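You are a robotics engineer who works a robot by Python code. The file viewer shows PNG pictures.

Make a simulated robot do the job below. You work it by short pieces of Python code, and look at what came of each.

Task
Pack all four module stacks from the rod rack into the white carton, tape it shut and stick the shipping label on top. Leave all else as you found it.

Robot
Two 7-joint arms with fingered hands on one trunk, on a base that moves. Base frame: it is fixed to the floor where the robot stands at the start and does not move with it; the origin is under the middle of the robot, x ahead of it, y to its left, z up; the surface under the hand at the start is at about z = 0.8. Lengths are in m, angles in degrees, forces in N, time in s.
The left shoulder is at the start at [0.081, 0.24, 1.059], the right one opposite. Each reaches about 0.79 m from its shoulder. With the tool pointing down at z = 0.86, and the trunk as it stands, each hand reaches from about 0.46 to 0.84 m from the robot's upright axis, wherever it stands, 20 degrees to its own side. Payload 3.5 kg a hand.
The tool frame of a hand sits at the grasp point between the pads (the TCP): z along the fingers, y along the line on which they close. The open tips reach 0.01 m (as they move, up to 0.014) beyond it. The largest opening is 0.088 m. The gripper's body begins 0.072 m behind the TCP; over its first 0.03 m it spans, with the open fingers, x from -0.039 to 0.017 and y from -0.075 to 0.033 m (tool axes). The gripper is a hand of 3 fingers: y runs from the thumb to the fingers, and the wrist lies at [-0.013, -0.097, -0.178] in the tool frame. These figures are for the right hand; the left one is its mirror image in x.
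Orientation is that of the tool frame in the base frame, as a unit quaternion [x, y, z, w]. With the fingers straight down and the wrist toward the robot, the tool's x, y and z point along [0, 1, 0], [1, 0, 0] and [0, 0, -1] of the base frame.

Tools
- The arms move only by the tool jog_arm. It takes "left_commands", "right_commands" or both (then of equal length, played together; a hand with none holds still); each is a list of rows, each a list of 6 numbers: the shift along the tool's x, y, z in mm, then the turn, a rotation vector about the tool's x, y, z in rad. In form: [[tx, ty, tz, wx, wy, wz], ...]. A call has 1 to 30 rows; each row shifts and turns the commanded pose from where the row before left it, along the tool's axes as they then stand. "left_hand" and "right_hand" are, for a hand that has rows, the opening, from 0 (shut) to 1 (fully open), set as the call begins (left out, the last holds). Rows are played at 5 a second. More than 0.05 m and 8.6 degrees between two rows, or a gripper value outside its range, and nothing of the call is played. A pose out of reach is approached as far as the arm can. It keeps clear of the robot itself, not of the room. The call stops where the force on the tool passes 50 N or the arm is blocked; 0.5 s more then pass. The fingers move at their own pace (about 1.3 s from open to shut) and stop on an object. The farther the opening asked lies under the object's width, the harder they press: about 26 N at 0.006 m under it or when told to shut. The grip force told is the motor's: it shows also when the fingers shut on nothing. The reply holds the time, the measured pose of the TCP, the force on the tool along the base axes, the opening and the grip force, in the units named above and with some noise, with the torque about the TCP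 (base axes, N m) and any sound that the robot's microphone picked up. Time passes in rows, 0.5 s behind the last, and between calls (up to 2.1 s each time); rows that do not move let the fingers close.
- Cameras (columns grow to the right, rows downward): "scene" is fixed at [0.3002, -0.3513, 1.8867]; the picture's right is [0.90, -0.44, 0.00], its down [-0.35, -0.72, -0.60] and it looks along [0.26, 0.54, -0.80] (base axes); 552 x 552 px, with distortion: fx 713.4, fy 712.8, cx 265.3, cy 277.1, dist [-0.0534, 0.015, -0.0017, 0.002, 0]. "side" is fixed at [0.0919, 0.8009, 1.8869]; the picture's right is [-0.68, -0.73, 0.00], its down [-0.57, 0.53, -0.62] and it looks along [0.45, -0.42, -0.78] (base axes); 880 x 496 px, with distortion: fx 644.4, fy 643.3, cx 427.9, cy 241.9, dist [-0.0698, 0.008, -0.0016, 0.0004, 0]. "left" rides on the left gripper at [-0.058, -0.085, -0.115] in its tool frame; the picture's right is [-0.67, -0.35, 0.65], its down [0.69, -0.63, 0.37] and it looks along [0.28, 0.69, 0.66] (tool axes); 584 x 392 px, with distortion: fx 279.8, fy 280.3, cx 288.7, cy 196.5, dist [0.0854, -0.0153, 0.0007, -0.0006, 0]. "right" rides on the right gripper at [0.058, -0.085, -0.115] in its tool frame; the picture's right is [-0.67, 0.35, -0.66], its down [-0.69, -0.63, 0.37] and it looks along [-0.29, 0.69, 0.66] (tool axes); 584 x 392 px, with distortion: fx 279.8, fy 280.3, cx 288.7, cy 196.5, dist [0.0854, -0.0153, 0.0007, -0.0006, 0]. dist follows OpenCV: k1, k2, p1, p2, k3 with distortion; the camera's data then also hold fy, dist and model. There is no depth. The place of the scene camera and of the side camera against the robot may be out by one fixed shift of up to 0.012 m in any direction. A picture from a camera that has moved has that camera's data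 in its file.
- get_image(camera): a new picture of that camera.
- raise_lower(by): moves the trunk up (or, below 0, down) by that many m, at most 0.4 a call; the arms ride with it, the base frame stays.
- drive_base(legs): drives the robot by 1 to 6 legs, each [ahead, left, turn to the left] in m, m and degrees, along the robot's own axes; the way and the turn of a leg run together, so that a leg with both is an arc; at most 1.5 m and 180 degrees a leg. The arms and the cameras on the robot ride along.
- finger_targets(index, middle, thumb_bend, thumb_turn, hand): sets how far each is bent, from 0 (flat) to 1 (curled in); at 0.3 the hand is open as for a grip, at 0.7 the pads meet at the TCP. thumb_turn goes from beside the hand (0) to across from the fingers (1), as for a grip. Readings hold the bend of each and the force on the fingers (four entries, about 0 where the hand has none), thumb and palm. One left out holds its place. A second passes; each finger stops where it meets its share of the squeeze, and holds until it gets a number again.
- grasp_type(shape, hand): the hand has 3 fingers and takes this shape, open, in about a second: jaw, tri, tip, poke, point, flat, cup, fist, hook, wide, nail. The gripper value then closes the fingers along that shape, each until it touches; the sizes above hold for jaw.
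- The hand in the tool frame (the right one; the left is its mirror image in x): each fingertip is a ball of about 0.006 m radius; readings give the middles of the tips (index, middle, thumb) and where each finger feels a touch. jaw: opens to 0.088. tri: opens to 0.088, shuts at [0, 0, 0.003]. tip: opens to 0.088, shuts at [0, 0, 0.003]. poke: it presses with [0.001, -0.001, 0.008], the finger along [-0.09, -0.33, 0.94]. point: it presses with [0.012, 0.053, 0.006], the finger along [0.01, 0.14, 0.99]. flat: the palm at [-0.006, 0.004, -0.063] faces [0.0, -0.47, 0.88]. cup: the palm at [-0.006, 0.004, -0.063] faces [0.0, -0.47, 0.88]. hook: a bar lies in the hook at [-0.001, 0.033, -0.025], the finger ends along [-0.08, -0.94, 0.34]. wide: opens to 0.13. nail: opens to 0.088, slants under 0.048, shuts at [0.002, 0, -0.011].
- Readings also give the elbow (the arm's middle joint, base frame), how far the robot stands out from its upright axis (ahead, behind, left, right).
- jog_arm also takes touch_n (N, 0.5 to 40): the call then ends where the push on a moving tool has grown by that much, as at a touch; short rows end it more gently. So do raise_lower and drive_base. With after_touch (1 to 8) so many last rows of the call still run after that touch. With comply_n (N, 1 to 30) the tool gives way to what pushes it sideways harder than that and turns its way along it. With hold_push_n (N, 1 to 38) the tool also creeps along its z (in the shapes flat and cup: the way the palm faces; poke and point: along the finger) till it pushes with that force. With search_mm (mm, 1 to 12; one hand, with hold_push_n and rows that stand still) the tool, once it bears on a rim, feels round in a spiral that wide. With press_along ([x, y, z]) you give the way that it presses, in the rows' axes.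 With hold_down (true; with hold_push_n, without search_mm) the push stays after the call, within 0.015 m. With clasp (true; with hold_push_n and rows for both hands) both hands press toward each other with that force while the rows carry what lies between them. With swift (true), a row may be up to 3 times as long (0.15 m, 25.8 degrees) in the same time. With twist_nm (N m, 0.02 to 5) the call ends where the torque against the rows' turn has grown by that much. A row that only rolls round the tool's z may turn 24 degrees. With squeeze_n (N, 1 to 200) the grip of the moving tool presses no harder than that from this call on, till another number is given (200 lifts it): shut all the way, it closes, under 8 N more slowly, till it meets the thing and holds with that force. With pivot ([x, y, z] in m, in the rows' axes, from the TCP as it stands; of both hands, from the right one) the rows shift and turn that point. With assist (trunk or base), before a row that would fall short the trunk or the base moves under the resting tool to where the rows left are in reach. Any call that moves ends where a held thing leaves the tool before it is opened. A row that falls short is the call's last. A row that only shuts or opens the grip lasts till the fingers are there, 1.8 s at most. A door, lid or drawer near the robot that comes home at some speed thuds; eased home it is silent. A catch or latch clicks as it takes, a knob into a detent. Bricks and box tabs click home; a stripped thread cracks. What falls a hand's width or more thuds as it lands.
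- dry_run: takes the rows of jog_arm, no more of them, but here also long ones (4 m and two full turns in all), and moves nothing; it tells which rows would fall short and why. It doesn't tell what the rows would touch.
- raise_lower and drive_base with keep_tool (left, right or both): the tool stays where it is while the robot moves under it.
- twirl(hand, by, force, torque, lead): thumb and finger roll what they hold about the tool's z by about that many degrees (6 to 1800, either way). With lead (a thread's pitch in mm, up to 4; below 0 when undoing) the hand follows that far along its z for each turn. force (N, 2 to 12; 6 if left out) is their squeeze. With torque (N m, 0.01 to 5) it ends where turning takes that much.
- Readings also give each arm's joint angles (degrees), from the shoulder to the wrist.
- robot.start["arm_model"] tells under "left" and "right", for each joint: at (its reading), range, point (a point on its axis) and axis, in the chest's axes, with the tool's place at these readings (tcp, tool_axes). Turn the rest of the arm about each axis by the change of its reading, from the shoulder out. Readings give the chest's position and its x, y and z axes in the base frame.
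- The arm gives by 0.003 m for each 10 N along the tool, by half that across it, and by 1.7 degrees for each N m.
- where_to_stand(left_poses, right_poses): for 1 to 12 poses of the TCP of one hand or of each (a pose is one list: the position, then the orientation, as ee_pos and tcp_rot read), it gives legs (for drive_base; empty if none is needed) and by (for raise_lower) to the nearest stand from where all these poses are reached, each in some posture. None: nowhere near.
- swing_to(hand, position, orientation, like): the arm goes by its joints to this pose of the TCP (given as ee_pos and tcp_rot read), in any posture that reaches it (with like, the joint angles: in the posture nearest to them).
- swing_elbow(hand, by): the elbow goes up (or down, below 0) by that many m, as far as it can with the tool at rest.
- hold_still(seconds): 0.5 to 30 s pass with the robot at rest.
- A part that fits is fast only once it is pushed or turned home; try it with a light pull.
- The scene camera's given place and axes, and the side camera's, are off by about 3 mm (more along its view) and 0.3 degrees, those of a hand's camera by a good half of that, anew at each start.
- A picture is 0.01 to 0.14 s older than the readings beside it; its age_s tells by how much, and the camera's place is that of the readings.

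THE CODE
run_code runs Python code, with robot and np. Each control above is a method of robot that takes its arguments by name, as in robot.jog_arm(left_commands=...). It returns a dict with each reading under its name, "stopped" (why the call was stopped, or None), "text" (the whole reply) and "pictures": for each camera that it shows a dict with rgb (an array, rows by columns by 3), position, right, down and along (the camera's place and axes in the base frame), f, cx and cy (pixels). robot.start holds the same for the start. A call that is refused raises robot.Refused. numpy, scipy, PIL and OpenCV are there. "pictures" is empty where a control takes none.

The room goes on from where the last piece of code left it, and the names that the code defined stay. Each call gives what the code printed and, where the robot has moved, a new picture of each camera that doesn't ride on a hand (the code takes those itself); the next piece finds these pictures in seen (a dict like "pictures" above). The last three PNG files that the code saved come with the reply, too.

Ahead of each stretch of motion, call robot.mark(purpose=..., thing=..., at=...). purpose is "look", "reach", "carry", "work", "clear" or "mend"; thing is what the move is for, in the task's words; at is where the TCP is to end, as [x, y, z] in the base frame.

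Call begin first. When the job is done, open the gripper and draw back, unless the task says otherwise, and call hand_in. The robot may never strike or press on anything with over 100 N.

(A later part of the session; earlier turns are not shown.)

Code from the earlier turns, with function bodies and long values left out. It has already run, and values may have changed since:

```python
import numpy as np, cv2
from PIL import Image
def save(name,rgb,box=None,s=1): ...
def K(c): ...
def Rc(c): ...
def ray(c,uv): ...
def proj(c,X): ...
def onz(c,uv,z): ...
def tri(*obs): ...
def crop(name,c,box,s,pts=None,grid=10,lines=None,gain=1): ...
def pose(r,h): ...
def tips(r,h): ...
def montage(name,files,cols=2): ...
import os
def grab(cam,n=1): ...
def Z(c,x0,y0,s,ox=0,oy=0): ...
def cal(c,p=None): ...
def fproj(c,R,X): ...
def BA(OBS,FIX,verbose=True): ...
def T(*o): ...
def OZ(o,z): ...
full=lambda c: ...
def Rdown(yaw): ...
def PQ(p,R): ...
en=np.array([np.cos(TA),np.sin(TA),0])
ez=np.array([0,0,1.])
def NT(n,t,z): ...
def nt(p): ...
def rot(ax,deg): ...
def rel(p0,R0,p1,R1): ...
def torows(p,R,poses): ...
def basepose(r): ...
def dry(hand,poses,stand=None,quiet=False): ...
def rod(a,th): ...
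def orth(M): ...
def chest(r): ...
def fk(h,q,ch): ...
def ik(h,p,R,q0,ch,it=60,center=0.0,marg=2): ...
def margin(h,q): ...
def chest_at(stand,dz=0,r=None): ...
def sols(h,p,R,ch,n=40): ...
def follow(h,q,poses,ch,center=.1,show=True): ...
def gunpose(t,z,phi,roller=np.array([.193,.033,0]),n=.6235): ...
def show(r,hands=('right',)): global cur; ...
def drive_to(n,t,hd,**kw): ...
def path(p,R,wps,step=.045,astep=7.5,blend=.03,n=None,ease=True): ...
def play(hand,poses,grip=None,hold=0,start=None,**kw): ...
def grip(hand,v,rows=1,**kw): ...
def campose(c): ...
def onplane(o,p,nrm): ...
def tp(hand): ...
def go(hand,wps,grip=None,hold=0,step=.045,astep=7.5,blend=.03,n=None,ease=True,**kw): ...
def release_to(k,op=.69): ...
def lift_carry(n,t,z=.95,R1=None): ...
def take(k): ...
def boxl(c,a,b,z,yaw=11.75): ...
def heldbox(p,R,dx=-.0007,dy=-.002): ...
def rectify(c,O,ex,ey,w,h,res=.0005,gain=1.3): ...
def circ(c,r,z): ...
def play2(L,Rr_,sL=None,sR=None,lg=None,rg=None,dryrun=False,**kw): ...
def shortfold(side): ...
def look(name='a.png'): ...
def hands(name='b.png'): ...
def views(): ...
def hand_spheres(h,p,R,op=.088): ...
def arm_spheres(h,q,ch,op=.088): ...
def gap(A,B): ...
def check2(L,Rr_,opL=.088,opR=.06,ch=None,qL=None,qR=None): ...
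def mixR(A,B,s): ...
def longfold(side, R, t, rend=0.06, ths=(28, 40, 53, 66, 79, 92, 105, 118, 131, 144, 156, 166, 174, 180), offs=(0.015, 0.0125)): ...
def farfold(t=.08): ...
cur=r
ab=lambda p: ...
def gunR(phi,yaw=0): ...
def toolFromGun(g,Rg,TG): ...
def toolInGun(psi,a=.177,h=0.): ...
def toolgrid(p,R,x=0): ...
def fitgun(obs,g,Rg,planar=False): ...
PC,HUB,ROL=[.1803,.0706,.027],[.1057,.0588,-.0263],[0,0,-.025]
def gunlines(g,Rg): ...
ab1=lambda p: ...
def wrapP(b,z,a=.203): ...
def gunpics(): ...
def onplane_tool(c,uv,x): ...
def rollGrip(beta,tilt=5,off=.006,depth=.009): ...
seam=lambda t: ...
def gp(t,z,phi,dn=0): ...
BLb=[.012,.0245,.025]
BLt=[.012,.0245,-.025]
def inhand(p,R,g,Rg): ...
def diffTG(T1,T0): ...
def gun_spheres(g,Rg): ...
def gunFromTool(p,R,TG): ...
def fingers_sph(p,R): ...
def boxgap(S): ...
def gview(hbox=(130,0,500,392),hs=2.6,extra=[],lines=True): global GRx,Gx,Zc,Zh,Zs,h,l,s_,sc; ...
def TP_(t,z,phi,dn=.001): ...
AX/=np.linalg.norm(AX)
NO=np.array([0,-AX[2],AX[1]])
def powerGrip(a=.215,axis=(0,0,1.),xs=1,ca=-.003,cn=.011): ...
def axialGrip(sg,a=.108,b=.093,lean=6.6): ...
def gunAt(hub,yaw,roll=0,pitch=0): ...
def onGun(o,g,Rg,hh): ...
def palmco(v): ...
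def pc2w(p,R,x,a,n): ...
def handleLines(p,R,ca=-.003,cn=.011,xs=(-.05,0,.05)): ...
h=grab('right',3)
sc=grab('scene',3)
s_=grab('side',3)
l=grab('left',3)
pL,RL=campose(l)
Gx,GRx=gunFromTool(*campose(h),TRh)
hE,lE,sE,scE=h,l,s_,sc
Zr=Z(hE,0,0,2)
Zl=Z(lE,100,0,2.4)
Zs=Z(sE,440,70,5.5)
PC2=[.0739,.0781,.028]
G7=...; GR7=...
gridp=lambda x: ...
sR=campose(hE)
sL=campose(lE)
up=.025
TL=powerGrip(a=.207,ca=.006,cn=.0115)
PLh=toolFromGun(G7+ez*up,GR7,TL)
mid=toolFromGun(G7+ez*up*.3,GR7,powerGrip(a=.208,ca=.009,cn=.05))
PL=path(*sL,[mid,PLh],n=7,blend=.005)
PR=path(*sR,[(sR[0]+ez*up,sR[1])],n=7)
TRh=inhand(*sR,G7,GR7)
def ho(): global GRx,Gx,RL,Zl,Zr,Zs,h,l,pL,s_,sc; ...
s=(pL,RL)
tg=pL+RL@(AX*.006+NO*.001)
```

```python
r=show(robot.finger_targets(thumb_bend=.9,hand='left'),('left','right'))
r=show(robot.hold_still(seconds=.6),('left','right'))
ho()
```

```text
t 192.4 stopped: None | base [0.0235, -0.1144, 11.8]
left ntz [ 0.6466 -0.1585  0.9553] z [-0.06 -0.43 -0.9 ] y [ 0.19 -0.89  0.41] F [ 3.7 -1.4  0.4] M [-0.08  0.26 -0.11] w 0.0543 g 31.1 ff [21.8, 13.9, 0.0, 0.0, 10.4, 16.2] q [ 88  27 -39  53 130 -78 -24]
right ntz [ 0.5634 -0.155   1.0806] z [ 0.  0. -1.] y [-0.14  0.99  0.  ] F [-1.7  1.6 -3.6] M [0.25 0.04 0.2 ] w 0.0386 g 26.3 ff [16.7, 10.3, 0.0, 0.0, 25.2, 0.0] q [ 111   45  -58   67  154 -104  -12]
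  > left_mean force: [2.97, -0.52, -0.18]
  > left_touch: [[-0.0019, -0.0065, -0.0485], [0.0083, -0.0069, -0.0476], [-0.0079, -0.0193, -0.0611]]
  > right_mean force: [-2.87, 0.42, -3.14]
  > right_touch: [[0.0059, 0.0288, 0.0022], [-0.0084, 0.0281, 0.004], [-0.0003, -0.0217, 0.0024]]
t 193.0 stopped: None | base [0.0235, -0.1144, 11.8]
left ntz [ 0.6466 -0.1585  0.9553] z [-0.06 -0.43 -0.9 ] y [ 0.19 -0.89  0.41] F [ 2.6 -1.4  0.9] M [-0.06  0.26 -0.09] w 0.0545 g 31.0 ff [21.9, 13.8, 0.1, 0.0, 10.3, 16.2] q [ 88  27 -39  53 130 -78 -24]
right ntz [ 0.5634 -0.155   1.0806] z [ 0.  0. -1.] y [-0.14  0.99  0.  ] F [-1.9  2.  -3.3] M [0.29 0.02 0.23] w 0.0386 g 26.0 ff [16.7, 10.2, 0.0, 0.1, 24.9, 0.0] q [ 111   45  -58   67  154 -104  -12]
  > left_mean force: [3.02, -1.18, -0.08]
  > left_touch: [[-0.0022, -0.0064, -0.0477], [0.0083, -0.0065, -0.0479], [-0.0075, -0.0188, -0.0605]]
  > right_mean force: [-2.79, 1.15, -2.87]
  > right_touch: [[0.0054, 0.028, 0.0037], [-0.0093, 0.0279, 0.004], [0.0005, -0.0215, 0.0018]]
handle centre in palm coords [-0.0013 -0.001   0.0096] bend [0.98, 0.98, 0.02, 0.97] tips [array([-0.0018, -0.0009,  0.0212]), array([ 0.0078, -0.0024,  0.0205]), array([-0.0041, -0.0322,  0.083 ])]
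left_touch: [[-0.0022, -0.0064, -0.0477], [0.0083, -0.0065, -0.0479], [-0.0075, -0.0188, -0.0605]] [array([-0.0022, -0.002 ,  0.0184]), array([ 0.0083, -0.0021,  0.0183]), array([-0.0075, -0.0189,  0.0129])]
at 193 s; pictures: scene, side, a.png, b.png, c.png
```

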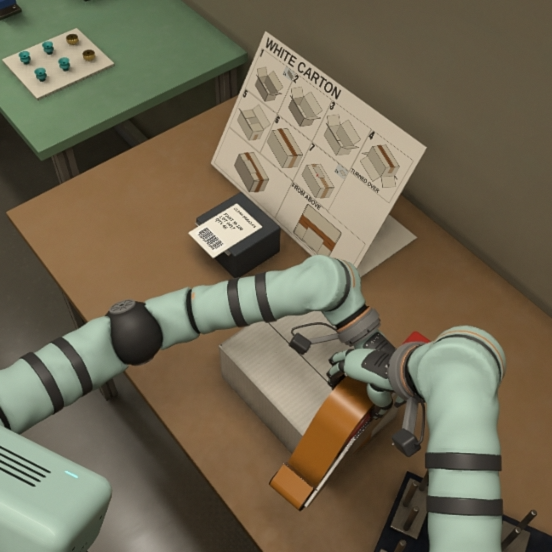

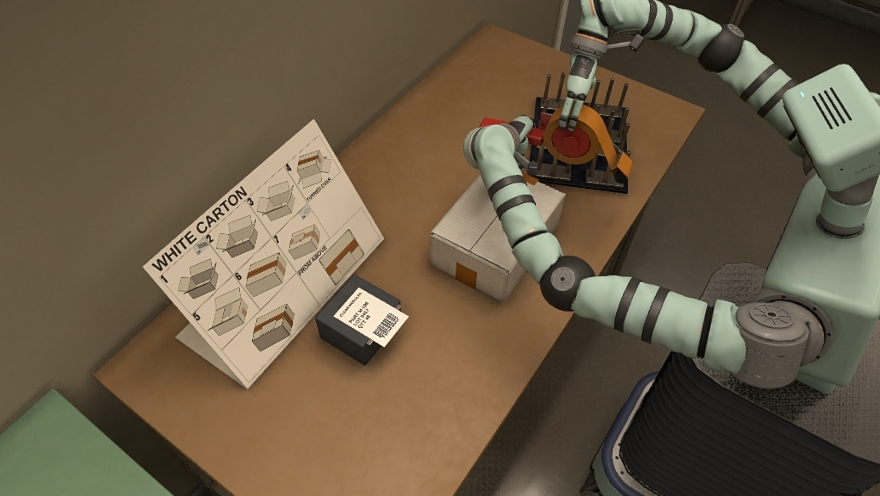

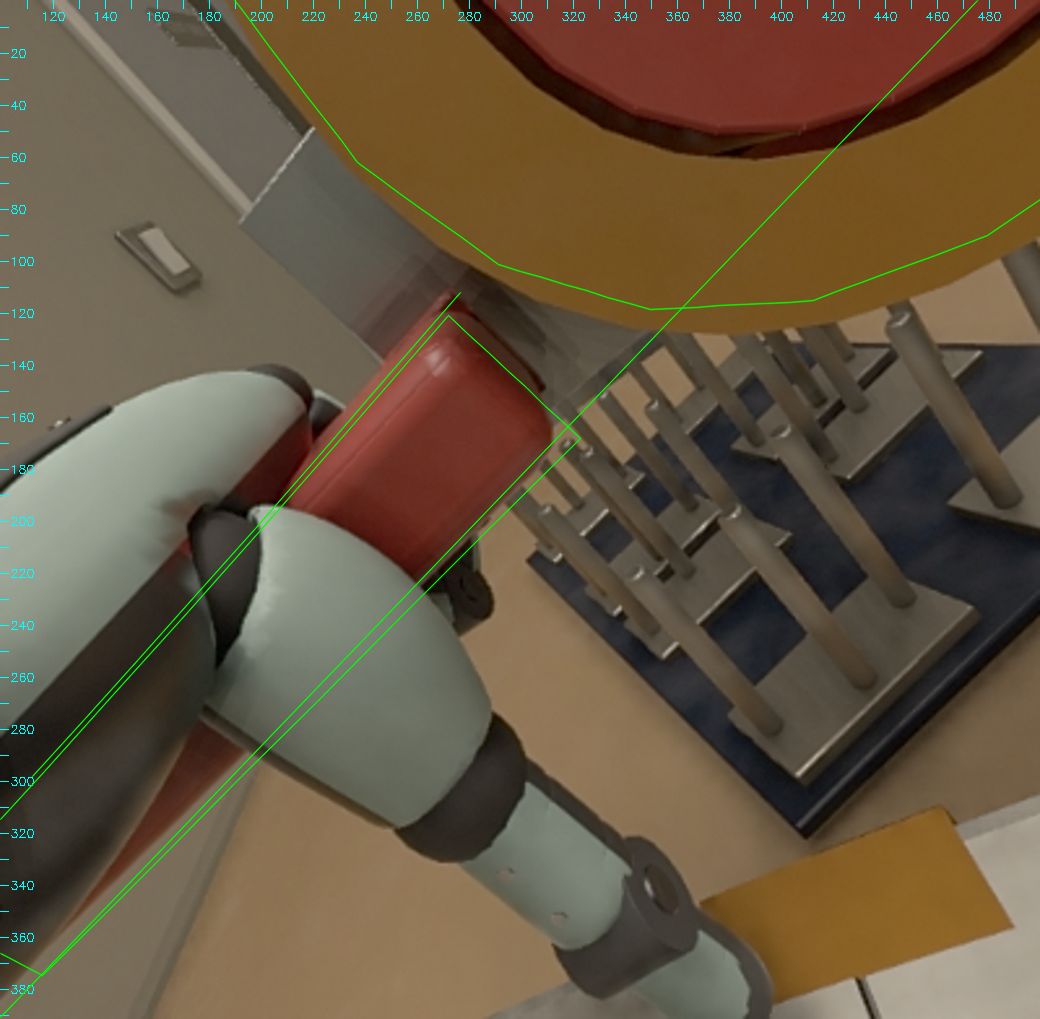

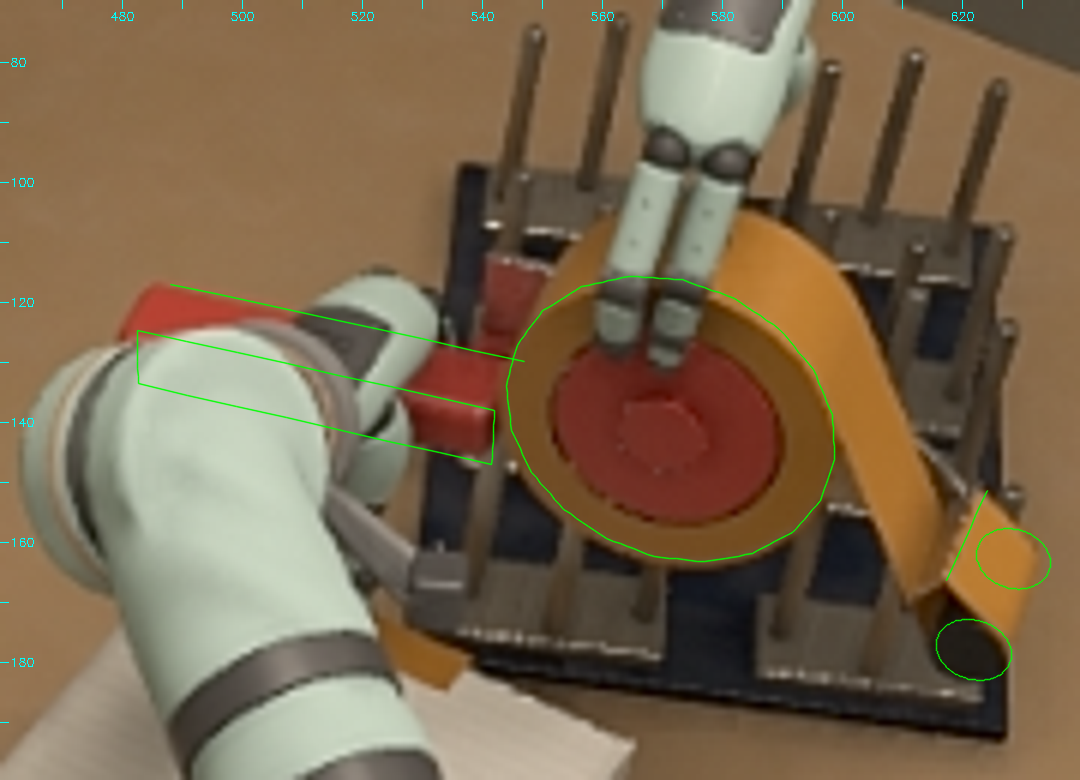

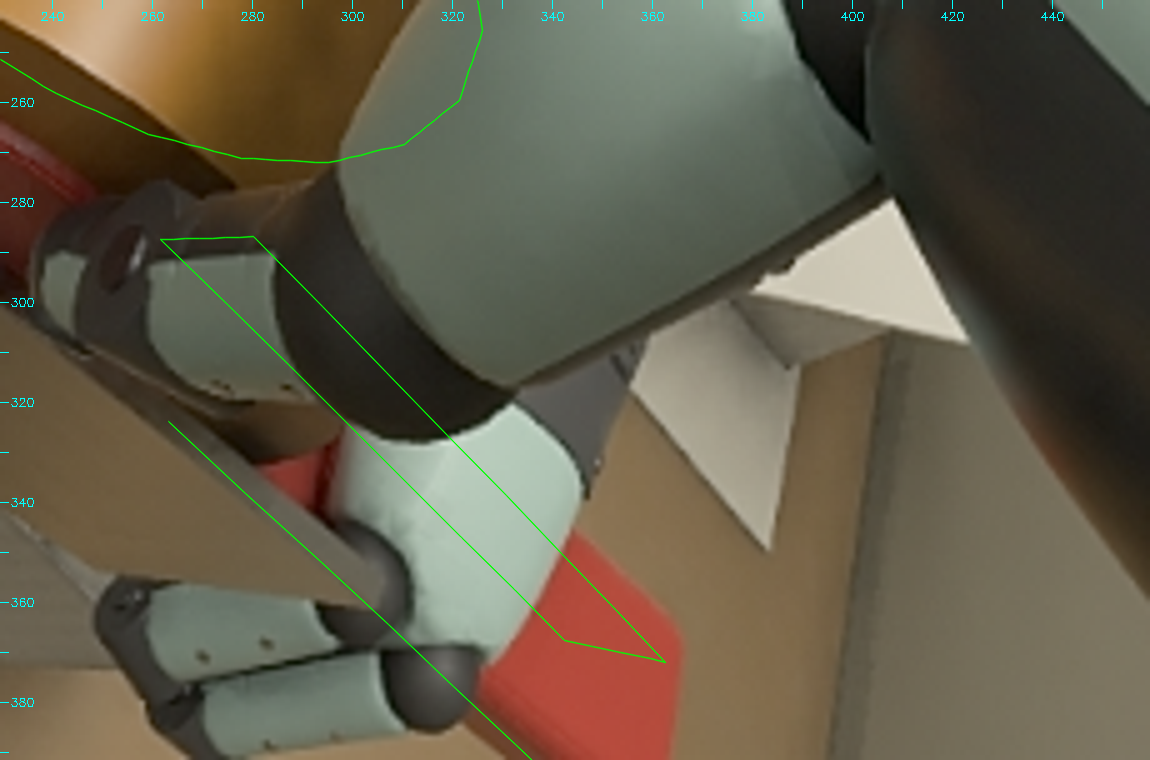

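```python
l0=l;r0=cur
def wrench(r,hh,at):
    p,R=pose(r,hh);F=np.array(r.get(hh+'_mean force',r[hh+'_force']));M=np.array(r[hh+'_moment'])+np.cross(p-at,np.array(r[hh+'_force']));return F,M
s=tp('right')
robot.mark(purpose='work',thing='tape gun: check the new grip with a light pull',at=[float(x) for x in s[0]+ez*.012])
r=play('right',[(s[0]+ez*z,s[1]) for z in(.004,.008,.012)],hold=3,start=s);show(r,('left',))
ho()
for rr in (r0,r):
    F,M=wrench(rr,'left',pc2w(*pose(rr,'left'),0,0,.01));print('F',nt(F).round(2),'M in gun axes',(GR7.T@M).round(2), 'right F',nt(np.array(rr['right_mean force'])).round(2))
crop('t1.png',cal(l0),(160,0,500,240),2.6,gain=1.6);crop('t2.png',cal(l),(160,0,500,240),2.6,gain=1.6);montage('m.png',['t1.png','t2.png']);os.remove('t1.png');os.remove('t2.png')
crop('b.png',cal(s_),(460,70,640,200),6,gain=1.3,lines=gunlines(Gx,GRx));Image.open('m.png').save('a.png');crop('c.png',cal(h),(0,0,584,392),2,gain=1.4,lines=gunlines(Gx,GRx))
```

```text
t 194.3 stopped: None | base [0.0235, -0.1144, 11.8]
right ntz [ 0.5654 -0.1552  1.0887] z [ 0.   -0.01 -1.  ] y [-0.14  0.99 -0.01] F [  1.2   2.1 -10.1] M [-0.05  0.03  0.22] w 0.0382 g 25.9 ff [14.8, 8.0, 0.0, 0.0, 23.3, 0.0] q [ 112   44  -59   65  155 -106  -11]
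  > left_mean force: [-1.21, -2.44, 5.91]
  > left_touch: [[-0.01, 0.0175, -0.0603], [0.0077, -0.0065, -0.0474], [-0.0076, -0.0199, -0.0594]]
  > right_mean force: [1.53, 2.59, -10.09]
  > right_touch: [[0.0053, 0.0261, 0.0037], [-0.009, 0.0275, 0.0041], [0.0003, -0.0209, 0.0027]]
  > right joints allow a turn about the tool's z of: [170.0, -20.0]
t 194.3 stopped: None | base [0.0235, -0.1144, 11.8]
left ntz [ 0.6471 -0.1592  0.9578] z [-0.05 -0.42 -0.91] y [ 0.19 -0.9   0.4 ] F [-2.2 -1.8  5.6] M [ 0.37  0.25 -0.06] w 0.0546 g 34.4 ff [23.8, 15.1, 0.0, 0.0, 14.6, 15.5] q [ 89  27 -40  53 130 -78 -24]
  > left_mean force: [-1.21, -2.44, 5.91]
  > left_touch: [[-0.01, 0.0175, -0.0603], [0.0077, -0.0065, -0.0474], [-0.0076, -0.0199, -0.0594]]
  > right_mean force: [1.53, 2.59, -10.09]
  > right_touch: [[0.0053, 0.0261, 0.0037], [-0.009, 0.0275, 0.0041], [0.0003, -0.0209, 0.0027]]
  > right joints allow a turn about the tool's z of: [170.0, -20.0]
handle centre in palm coords [ 0.0002 -0.0009  0.0024] bend [0.98, 0.98, 0.02, 0.96] tips [array([-0.0018, -0.0009,  0.0212]), array([ 0.0078, -0.0024,  0.0205]), array([-0.0041, -0.0322,  0.083 ])]
left_touch: [[-0.01, 0.0175, -0.0603], [0.0077, -0.0065, -0.0474], [-0.0076, -0.0199, -0.0594]] [array([-0.01  ,  0.0132, -0.004 ]), array([ 0.0077, -0.0019,  0.0187]), array([-0.0076, -0.0194,  0.0144])]
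F [ 2.72 -1.77 -0.08] M in gun axes [-0.12 -0.05 -0.15] right F [-2.5   1.69 -2.87]
F [-1.68 -2.14  5.91] M in gun axes [ 0.22 -0.1  -0.34] right F [  2.02   2.23 -10.09]
at 194 s; pictures: scene, side, b.png, a.png, c.png
```

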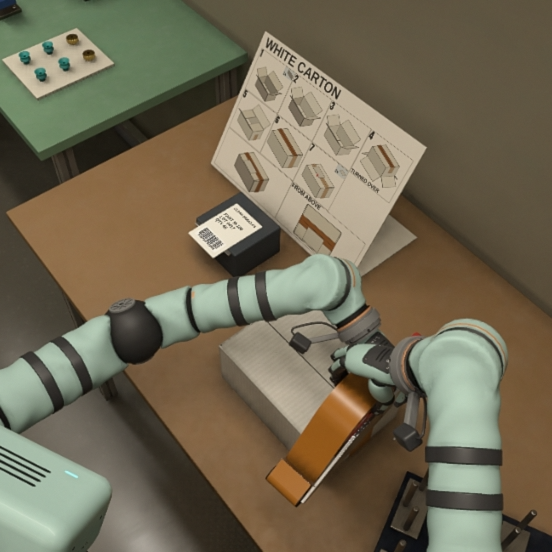

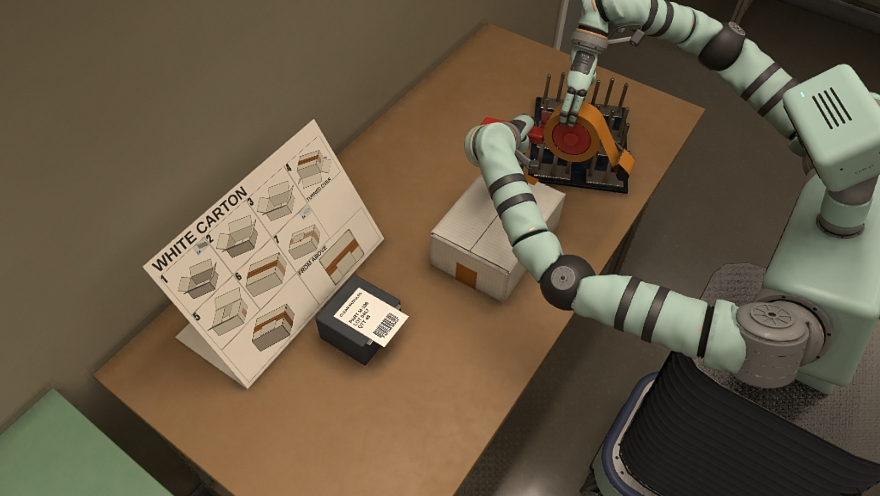

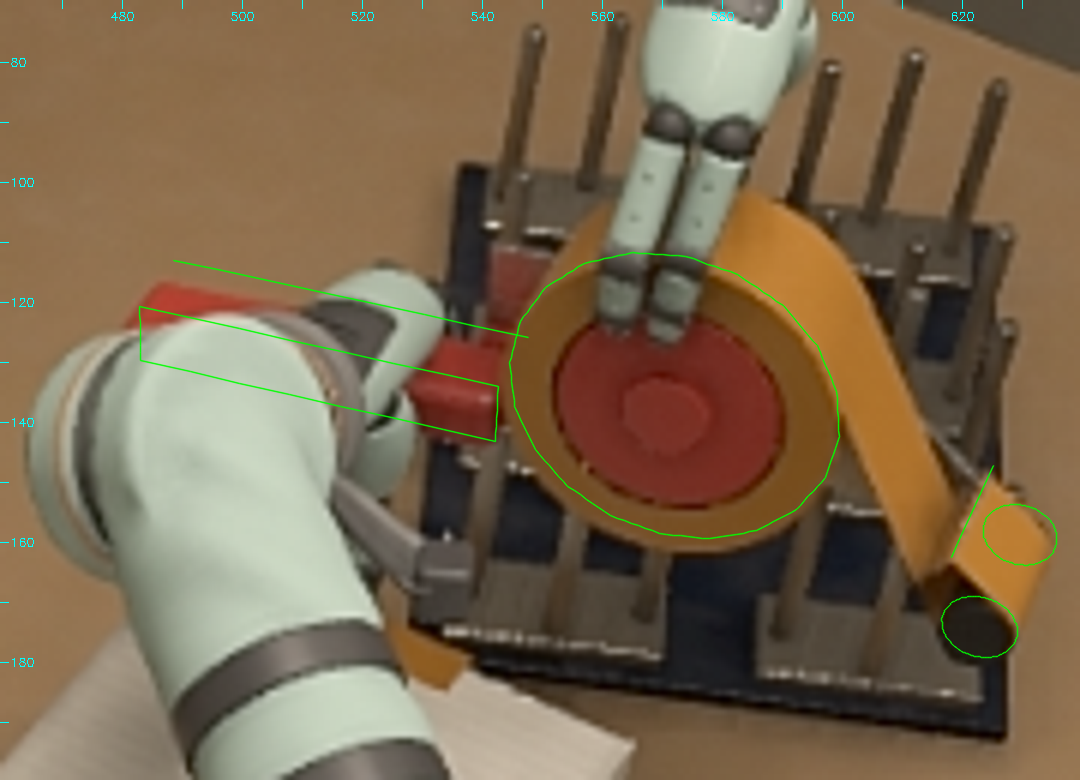

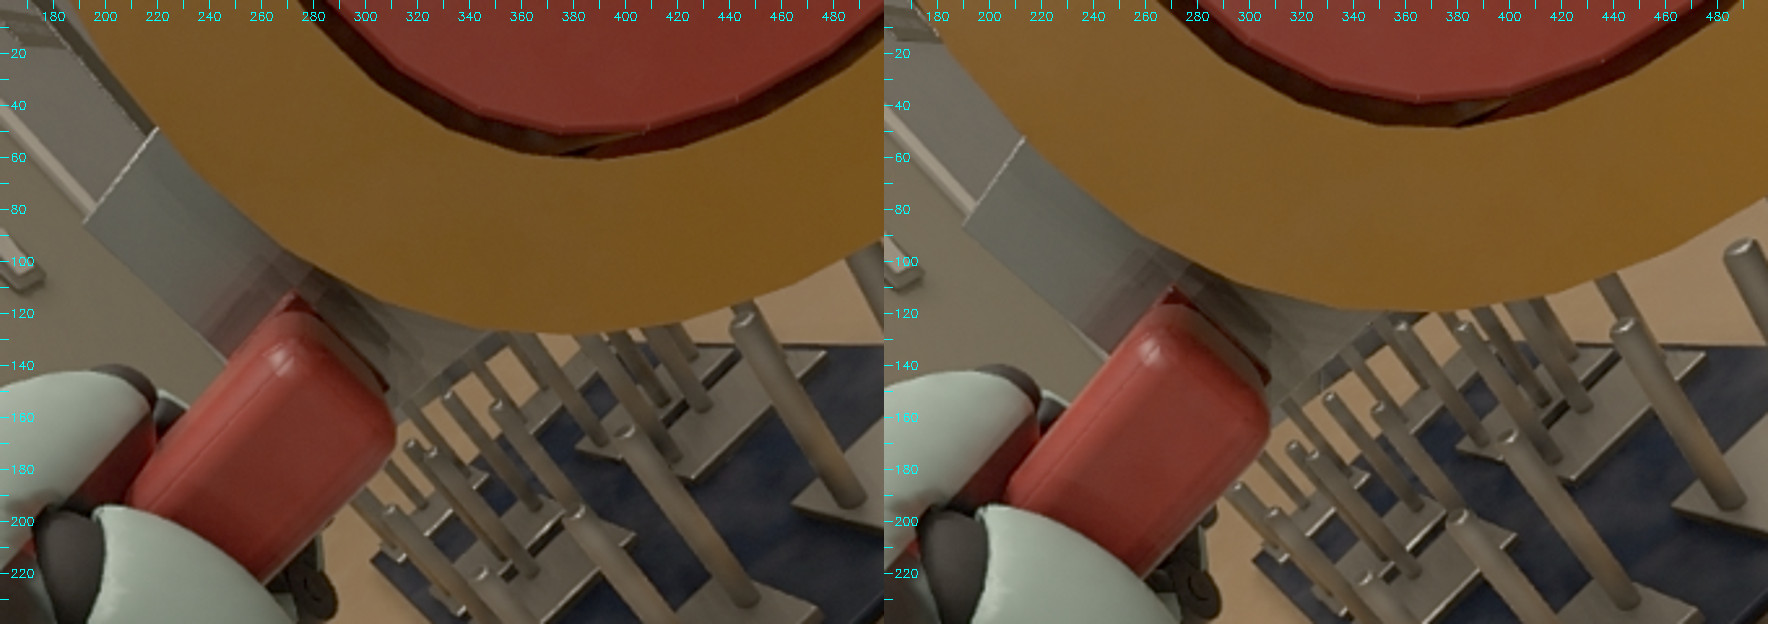

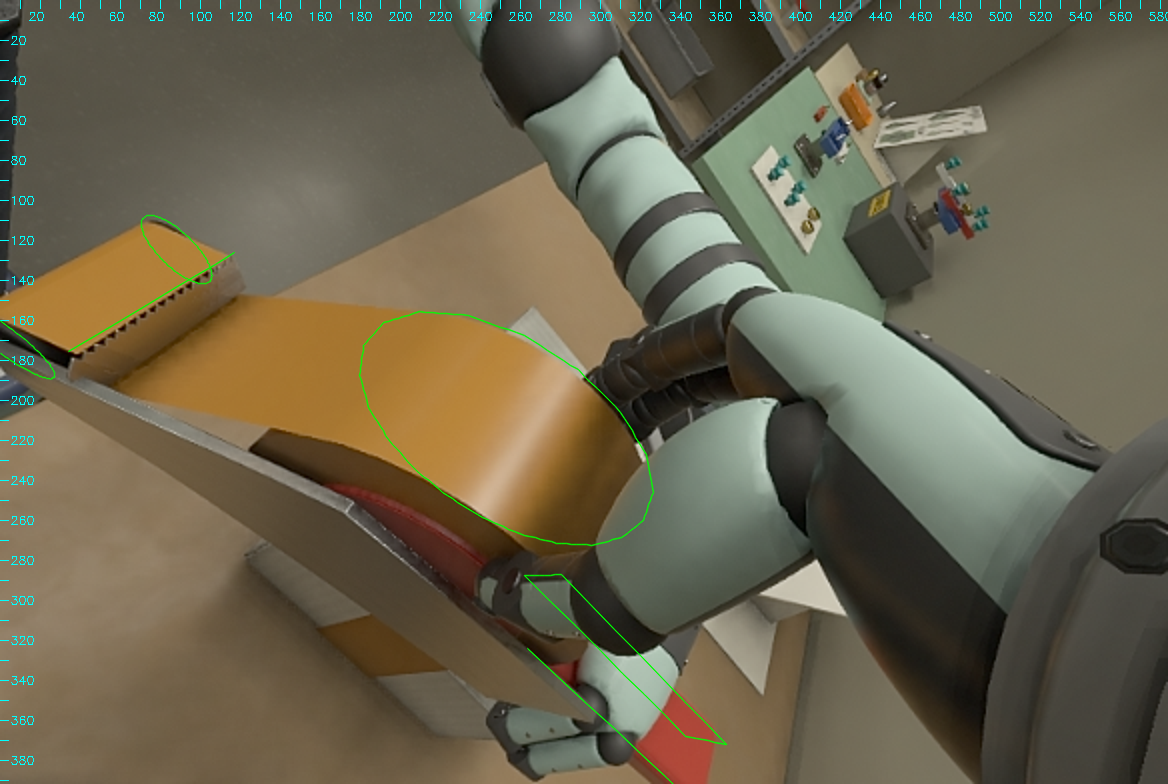

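```python
robot.mark(purpose='clear',thing='tape gun: hand it over to the left hand',at=[float(x) for x in s[0]-ez*.009])
r=play('right',[(s[0]+ez*z+en*dn,s[1]) for z,dn in((.006,0),(0,0),(-.005,.002),(-.009,.004))],hold=2,start=(s[0]+ez*.012,s[1]));show(r,('left',))
F,M=wrench(r,'left',pc2w(*pose(r,'left'),0,0,.01));print('F',nt(F).round(2),'M in gun axes',(GR7.T@M).round(2), 'right F',nt(np.array(r['right_mean force'])).round(2))
ho()
```

```text
t 195.6 stopped: None | base [0.0235, -0.1144, 11.8]
right ntz [ 0.5661 -0.1549  1.0753] z [-0. -0. -1.] y [-0.15  0.99 -0.  ] F [-10.1   0.4   5.7] M [-0.01  0.02  0.39] w 0.0382 g 26.1 ff [15.7, 9.2, 0.0, 0.0, 27.0, 0.0] q [ 110   44  -58   66  154 -104  -12]
  > left_mean force: [11.09, 2.18, -9.04]
  > left_touch: [[-0.0023, -0.0066, -0.0472], [0.0089, -0.0049, -0.048], [-0.0076, -0.0214, -0.0596]]
  > right_mean force: [-10.89, -1.67, 4.88]
  > right_touch: [[0.0063, 0.0267, 0.0044], [-0.0078, 0.0273, 0.0042], [0.0029, -0.022, 0.0032]]
  > right joints allow a turn about the tool's z of: [170.0, -20.0]
t 195.6 stopped: None | base [0.0235, -0.1144, 11.8]
left ntz [ 0.6482 -0.1584  0.9513] z [-0.07 -0.42 -0.91] y [ 0.18 -0.9   0.4 ] F [11.   0.2 -8.8] M [-0.02  0.58 -0.43] w 0.0544 g 32.3 ff [25.4, 13.0, 0.0, 0.0, 14.5, 11.7] q [ 88  27 -39  51 131 -79 -25]
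  > left_mean force: [11.09, 2.18, -9.04]
  > left_touch: [[-0.0023, -0.0066, -0.0472], [0.0089, -0.0049, -0.048], [-0.0076, -0.0214, -0.0596]]
  > right_mean force: [-10.89, -1.67, 4.88]
  > right_touch: [[0.0063, 0.0267, 0.0044], [-0.0078, 0.0273, 0.0042], [0.0029, -0.022, 0.0032]]
  > right joints allow a turn about the tool's z of: [170.0, -20.0]
F [11.3  -0.11 -9.04] M in gun axes [ 0.21 -0.15  0.03] right F [-11.     0.57   4.88]
handle centre in palm coords [ 0.     -0.0013  0.0084] bend [0.98, 0.98, 0.02, 0.97] tips [array([-0.0018, -0.0009,  0.0212]), array([ 0.0091, -0.0026,  0.0202]), array([-0.0035, -0.0332,  0.0829])]
left_touch: [[-0.0023, -0.0066, -0.0472], [0.0089, -0.0049, -0.048], [-0.0076, -0.0214, -0.0596]] [array([-0.0023, -0.0019,  0.0189]), array([ 0.0089, -0.0008,  0.0174]), array([-0.0076, -0.0208,  0.015 ])]
at 196 s; pictures: scene, side, a.png, b.png, c.png
```

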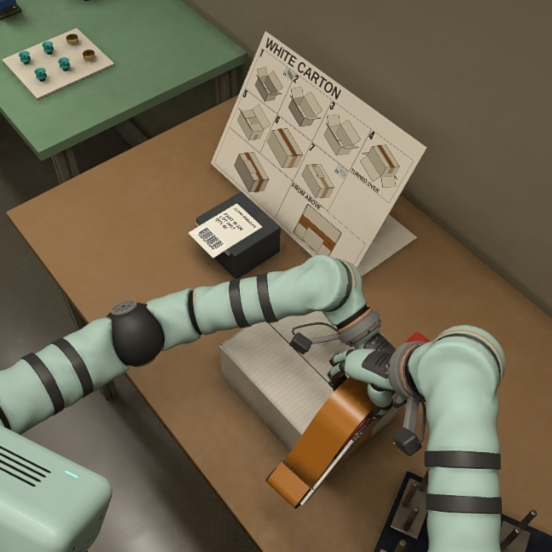

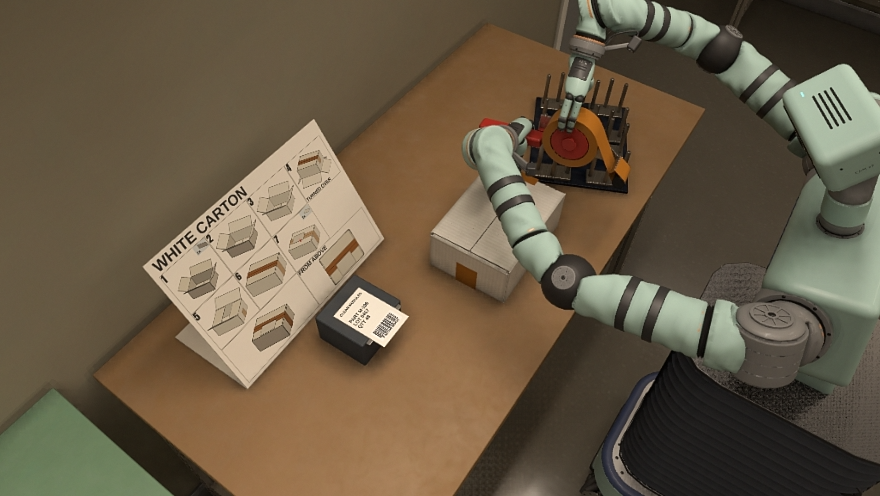

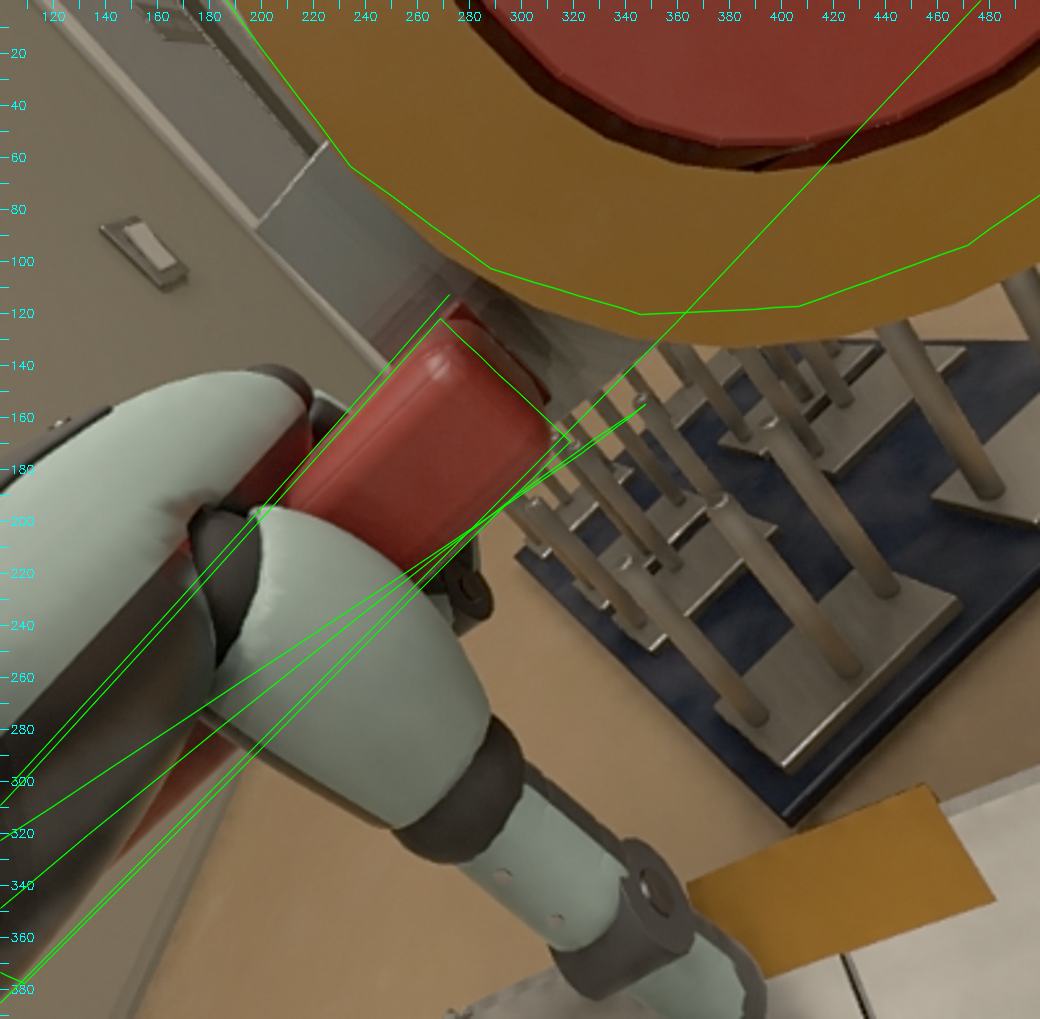

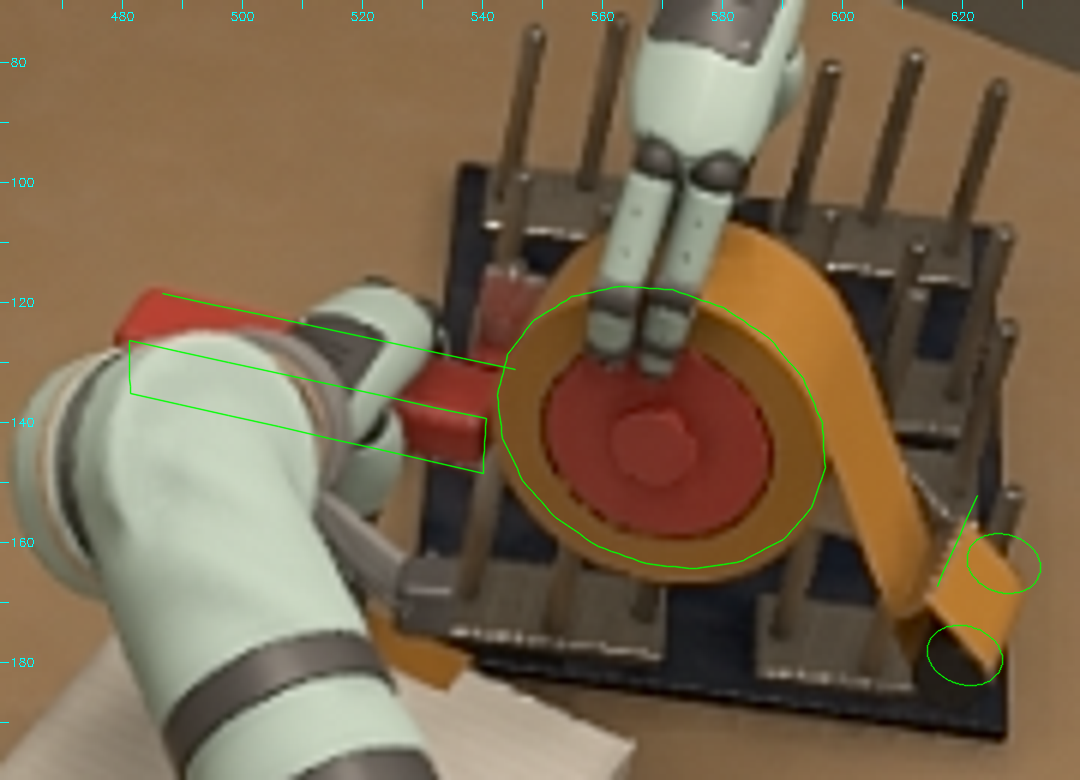

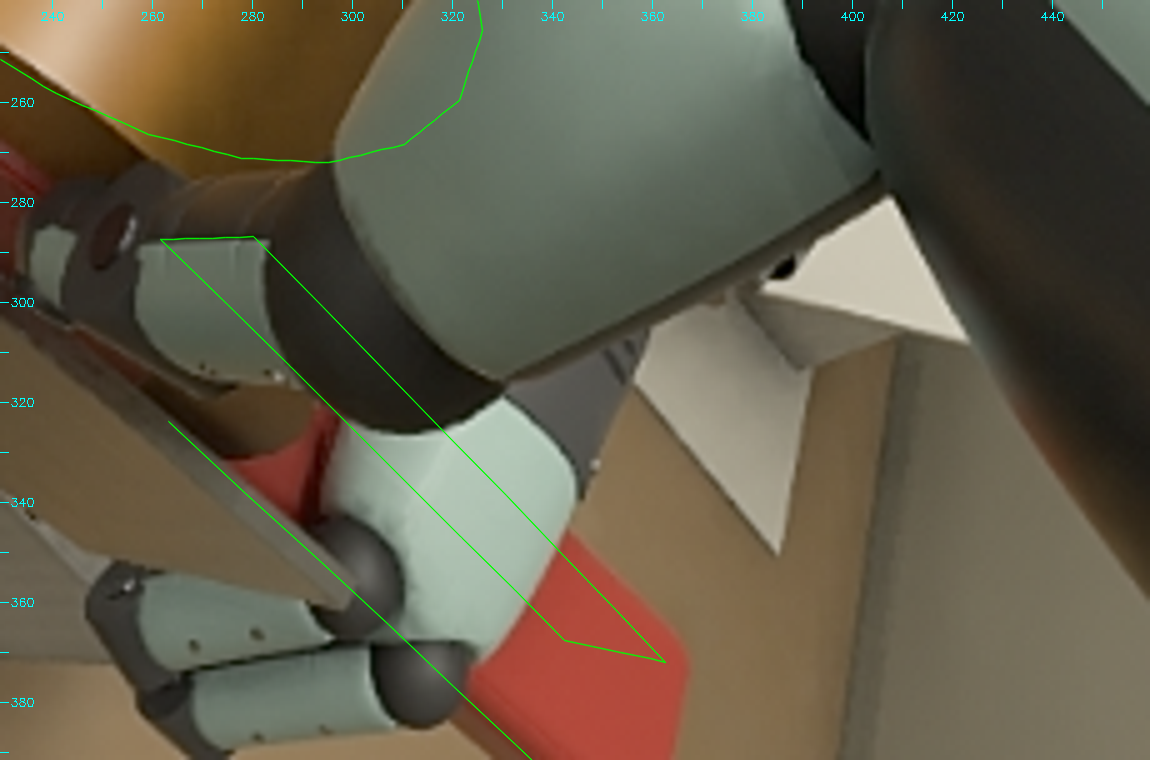

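```python
An=GR7[:,0]*[1,1,0];An/=np.linalg.norm(An)
c0_=s[0]-ez*.009+en*.004
r=play('right',[(c0_-An*d,s[1]) for d in(.004,.008,.012)],start=(c0_,s[1]));show(r,('left',))
c1_=c0_-An*.012
r=play('right',[(c1_,s[1])]*3+[(c1_+ez*z,s[1]) for z in(.008,.025,.045)],start=(c1_,s[1]),grip=.56);show(r,('left',))
F,M=wrench(r,'left',pc2w(*pose(r,'left'),0,0,.01));print('F',nt(F).round(2),'M in gun axes',(GR7.T@M).round(2))
h=grab('right',3);sc=grab('scene',3);s_=grab('side',3);l=grab('left',3)
pL,RL=campose(l);Gx,GRx=gunFromTool(pL,RL,powerGrip(a=.207,ca=-.001,cn=.009))
crop('a.png',cal(l),(100,0,500,392),2.6,gain=1.6,lines=gunlines(Gx,GRx)[2:5])
crop('b.png',cal(s_),(460,70,660,220),5.5,gain=1.3,lines=gunlines(Gx,GRx))
crop('c.png',cal(h),(0,60,460,392),2.5,gain=1.4,lines=gunlines(Gx,GRx))
```

```text
t 196.7 stopped: None | base [0.0235, -0.1144, 11.8]
right ntz [ 0.5555 -0.1567  1.0726] z [ 0.01 -0.   -1.  ] y [-0.14  0.99 -0.  ] F [-1.  -0.3  1.5] M [-0.06 -0.07  0.22] w 0.0383 g 25.9 ff [14.9, 9.9, 0.0, 0.0, 28.5, 0.0] q [ 109   46  -58   71  153 -103  -11]
  > left_touch: [[-0.0019, -0.0066, -0.047], [0.0085, -0.0068, -0.0493], [-0.0082, -0.02, -0.0602]]
  > right_touch: [[0.0051, 0.0277, 0.0044], [-0.009, 0.0271, 0.0035], [0.0, -0.0227, 0.0032]]
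  > right joints allow a turn about the tool's z of: [170.0, -20.0]
t 196.7 stopped: None | base [0.0235, -0.1144, 11.8]
left ntz [ 0.647  -0.1589  0.9536] z [-0.05 -0.42 -0.9 ] y [ 0.17 -0.9   0.41] F [ 1.9 -0.8 -5.1] M [-0.03 -0.3  -0.25] w 0.0544 g 34.6 ff [23.7, 12.4, 0.0, 0.0, 13.7, 19.3] q [ 88  27 -39  54 130 -77 -25]
  > left_touch: [[-0.0019, -0.0066, -0.047], [0.0085, -0.0068, -0.0493], [-0.0082, -0.02, -0.0602]]
  > right_touch: [[0.0051, 0.0277, 0.0044], [-0.009, 0.0271, 0.0035], [0.0, -0.0227, 0.0032]]
  > right joints allow a turn about the tool's z of: [170.0, -20.0]
t 199.7 stopped: None | base [0.0235, -0.1144, 11.8]
right ntz [ 0.5541 -0.1579  1.1156] z [ 0. -0. -1.] y [-0.13  0.99 -0.  ] F [-0.7  0.2  0. ] M [ 0.01 -0.02  0.  ] w 0.071 g 0.1 ff [0.0, 0.0, 0.1, 0.0, 0.1, 0.0] q [ 115   45  -58   66  158 -108   -7]
  > left_touch: [[-0.0018, -0.0065, -0.0473], [0.008, -0.0066, -0.0496], [-0.008, -0.0192, -0.0601]]
  > right joints allow a turn about the tool's z of: [160.0, -10.0]
t 199.7 stopped: None | base [0.0235, -0.1144, 11.8]
left ntz [ 0.6472 -0.1599  0.9553] z [-0.04 -0.42 -0.9 ] y [ 0.18 -0.89  0.41] F [ 0.   0.  -3.8] M [-0.02 -0.32  0.01] w 0.0543 g 36.1 ff [25.4, 12.4, 0.1, 0.0, 11.6, 21.8] q [ 88  28 -39  54 129 -77 -25]
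  > left_touch: [[-0.0018, -0.0065, -0.0473], [0.008, -0.0066, -0.0496], [-0.008, -0.0192, -0.0601]]
  > right joints allow a turn about the tool's z of: [160.0, -10.0]
F [ 0.   0.  -3.8] M in gun axes [0.02 0.03 0.34]
at 200 s; pictures: scene, side, a.png, b.png, c.png
```

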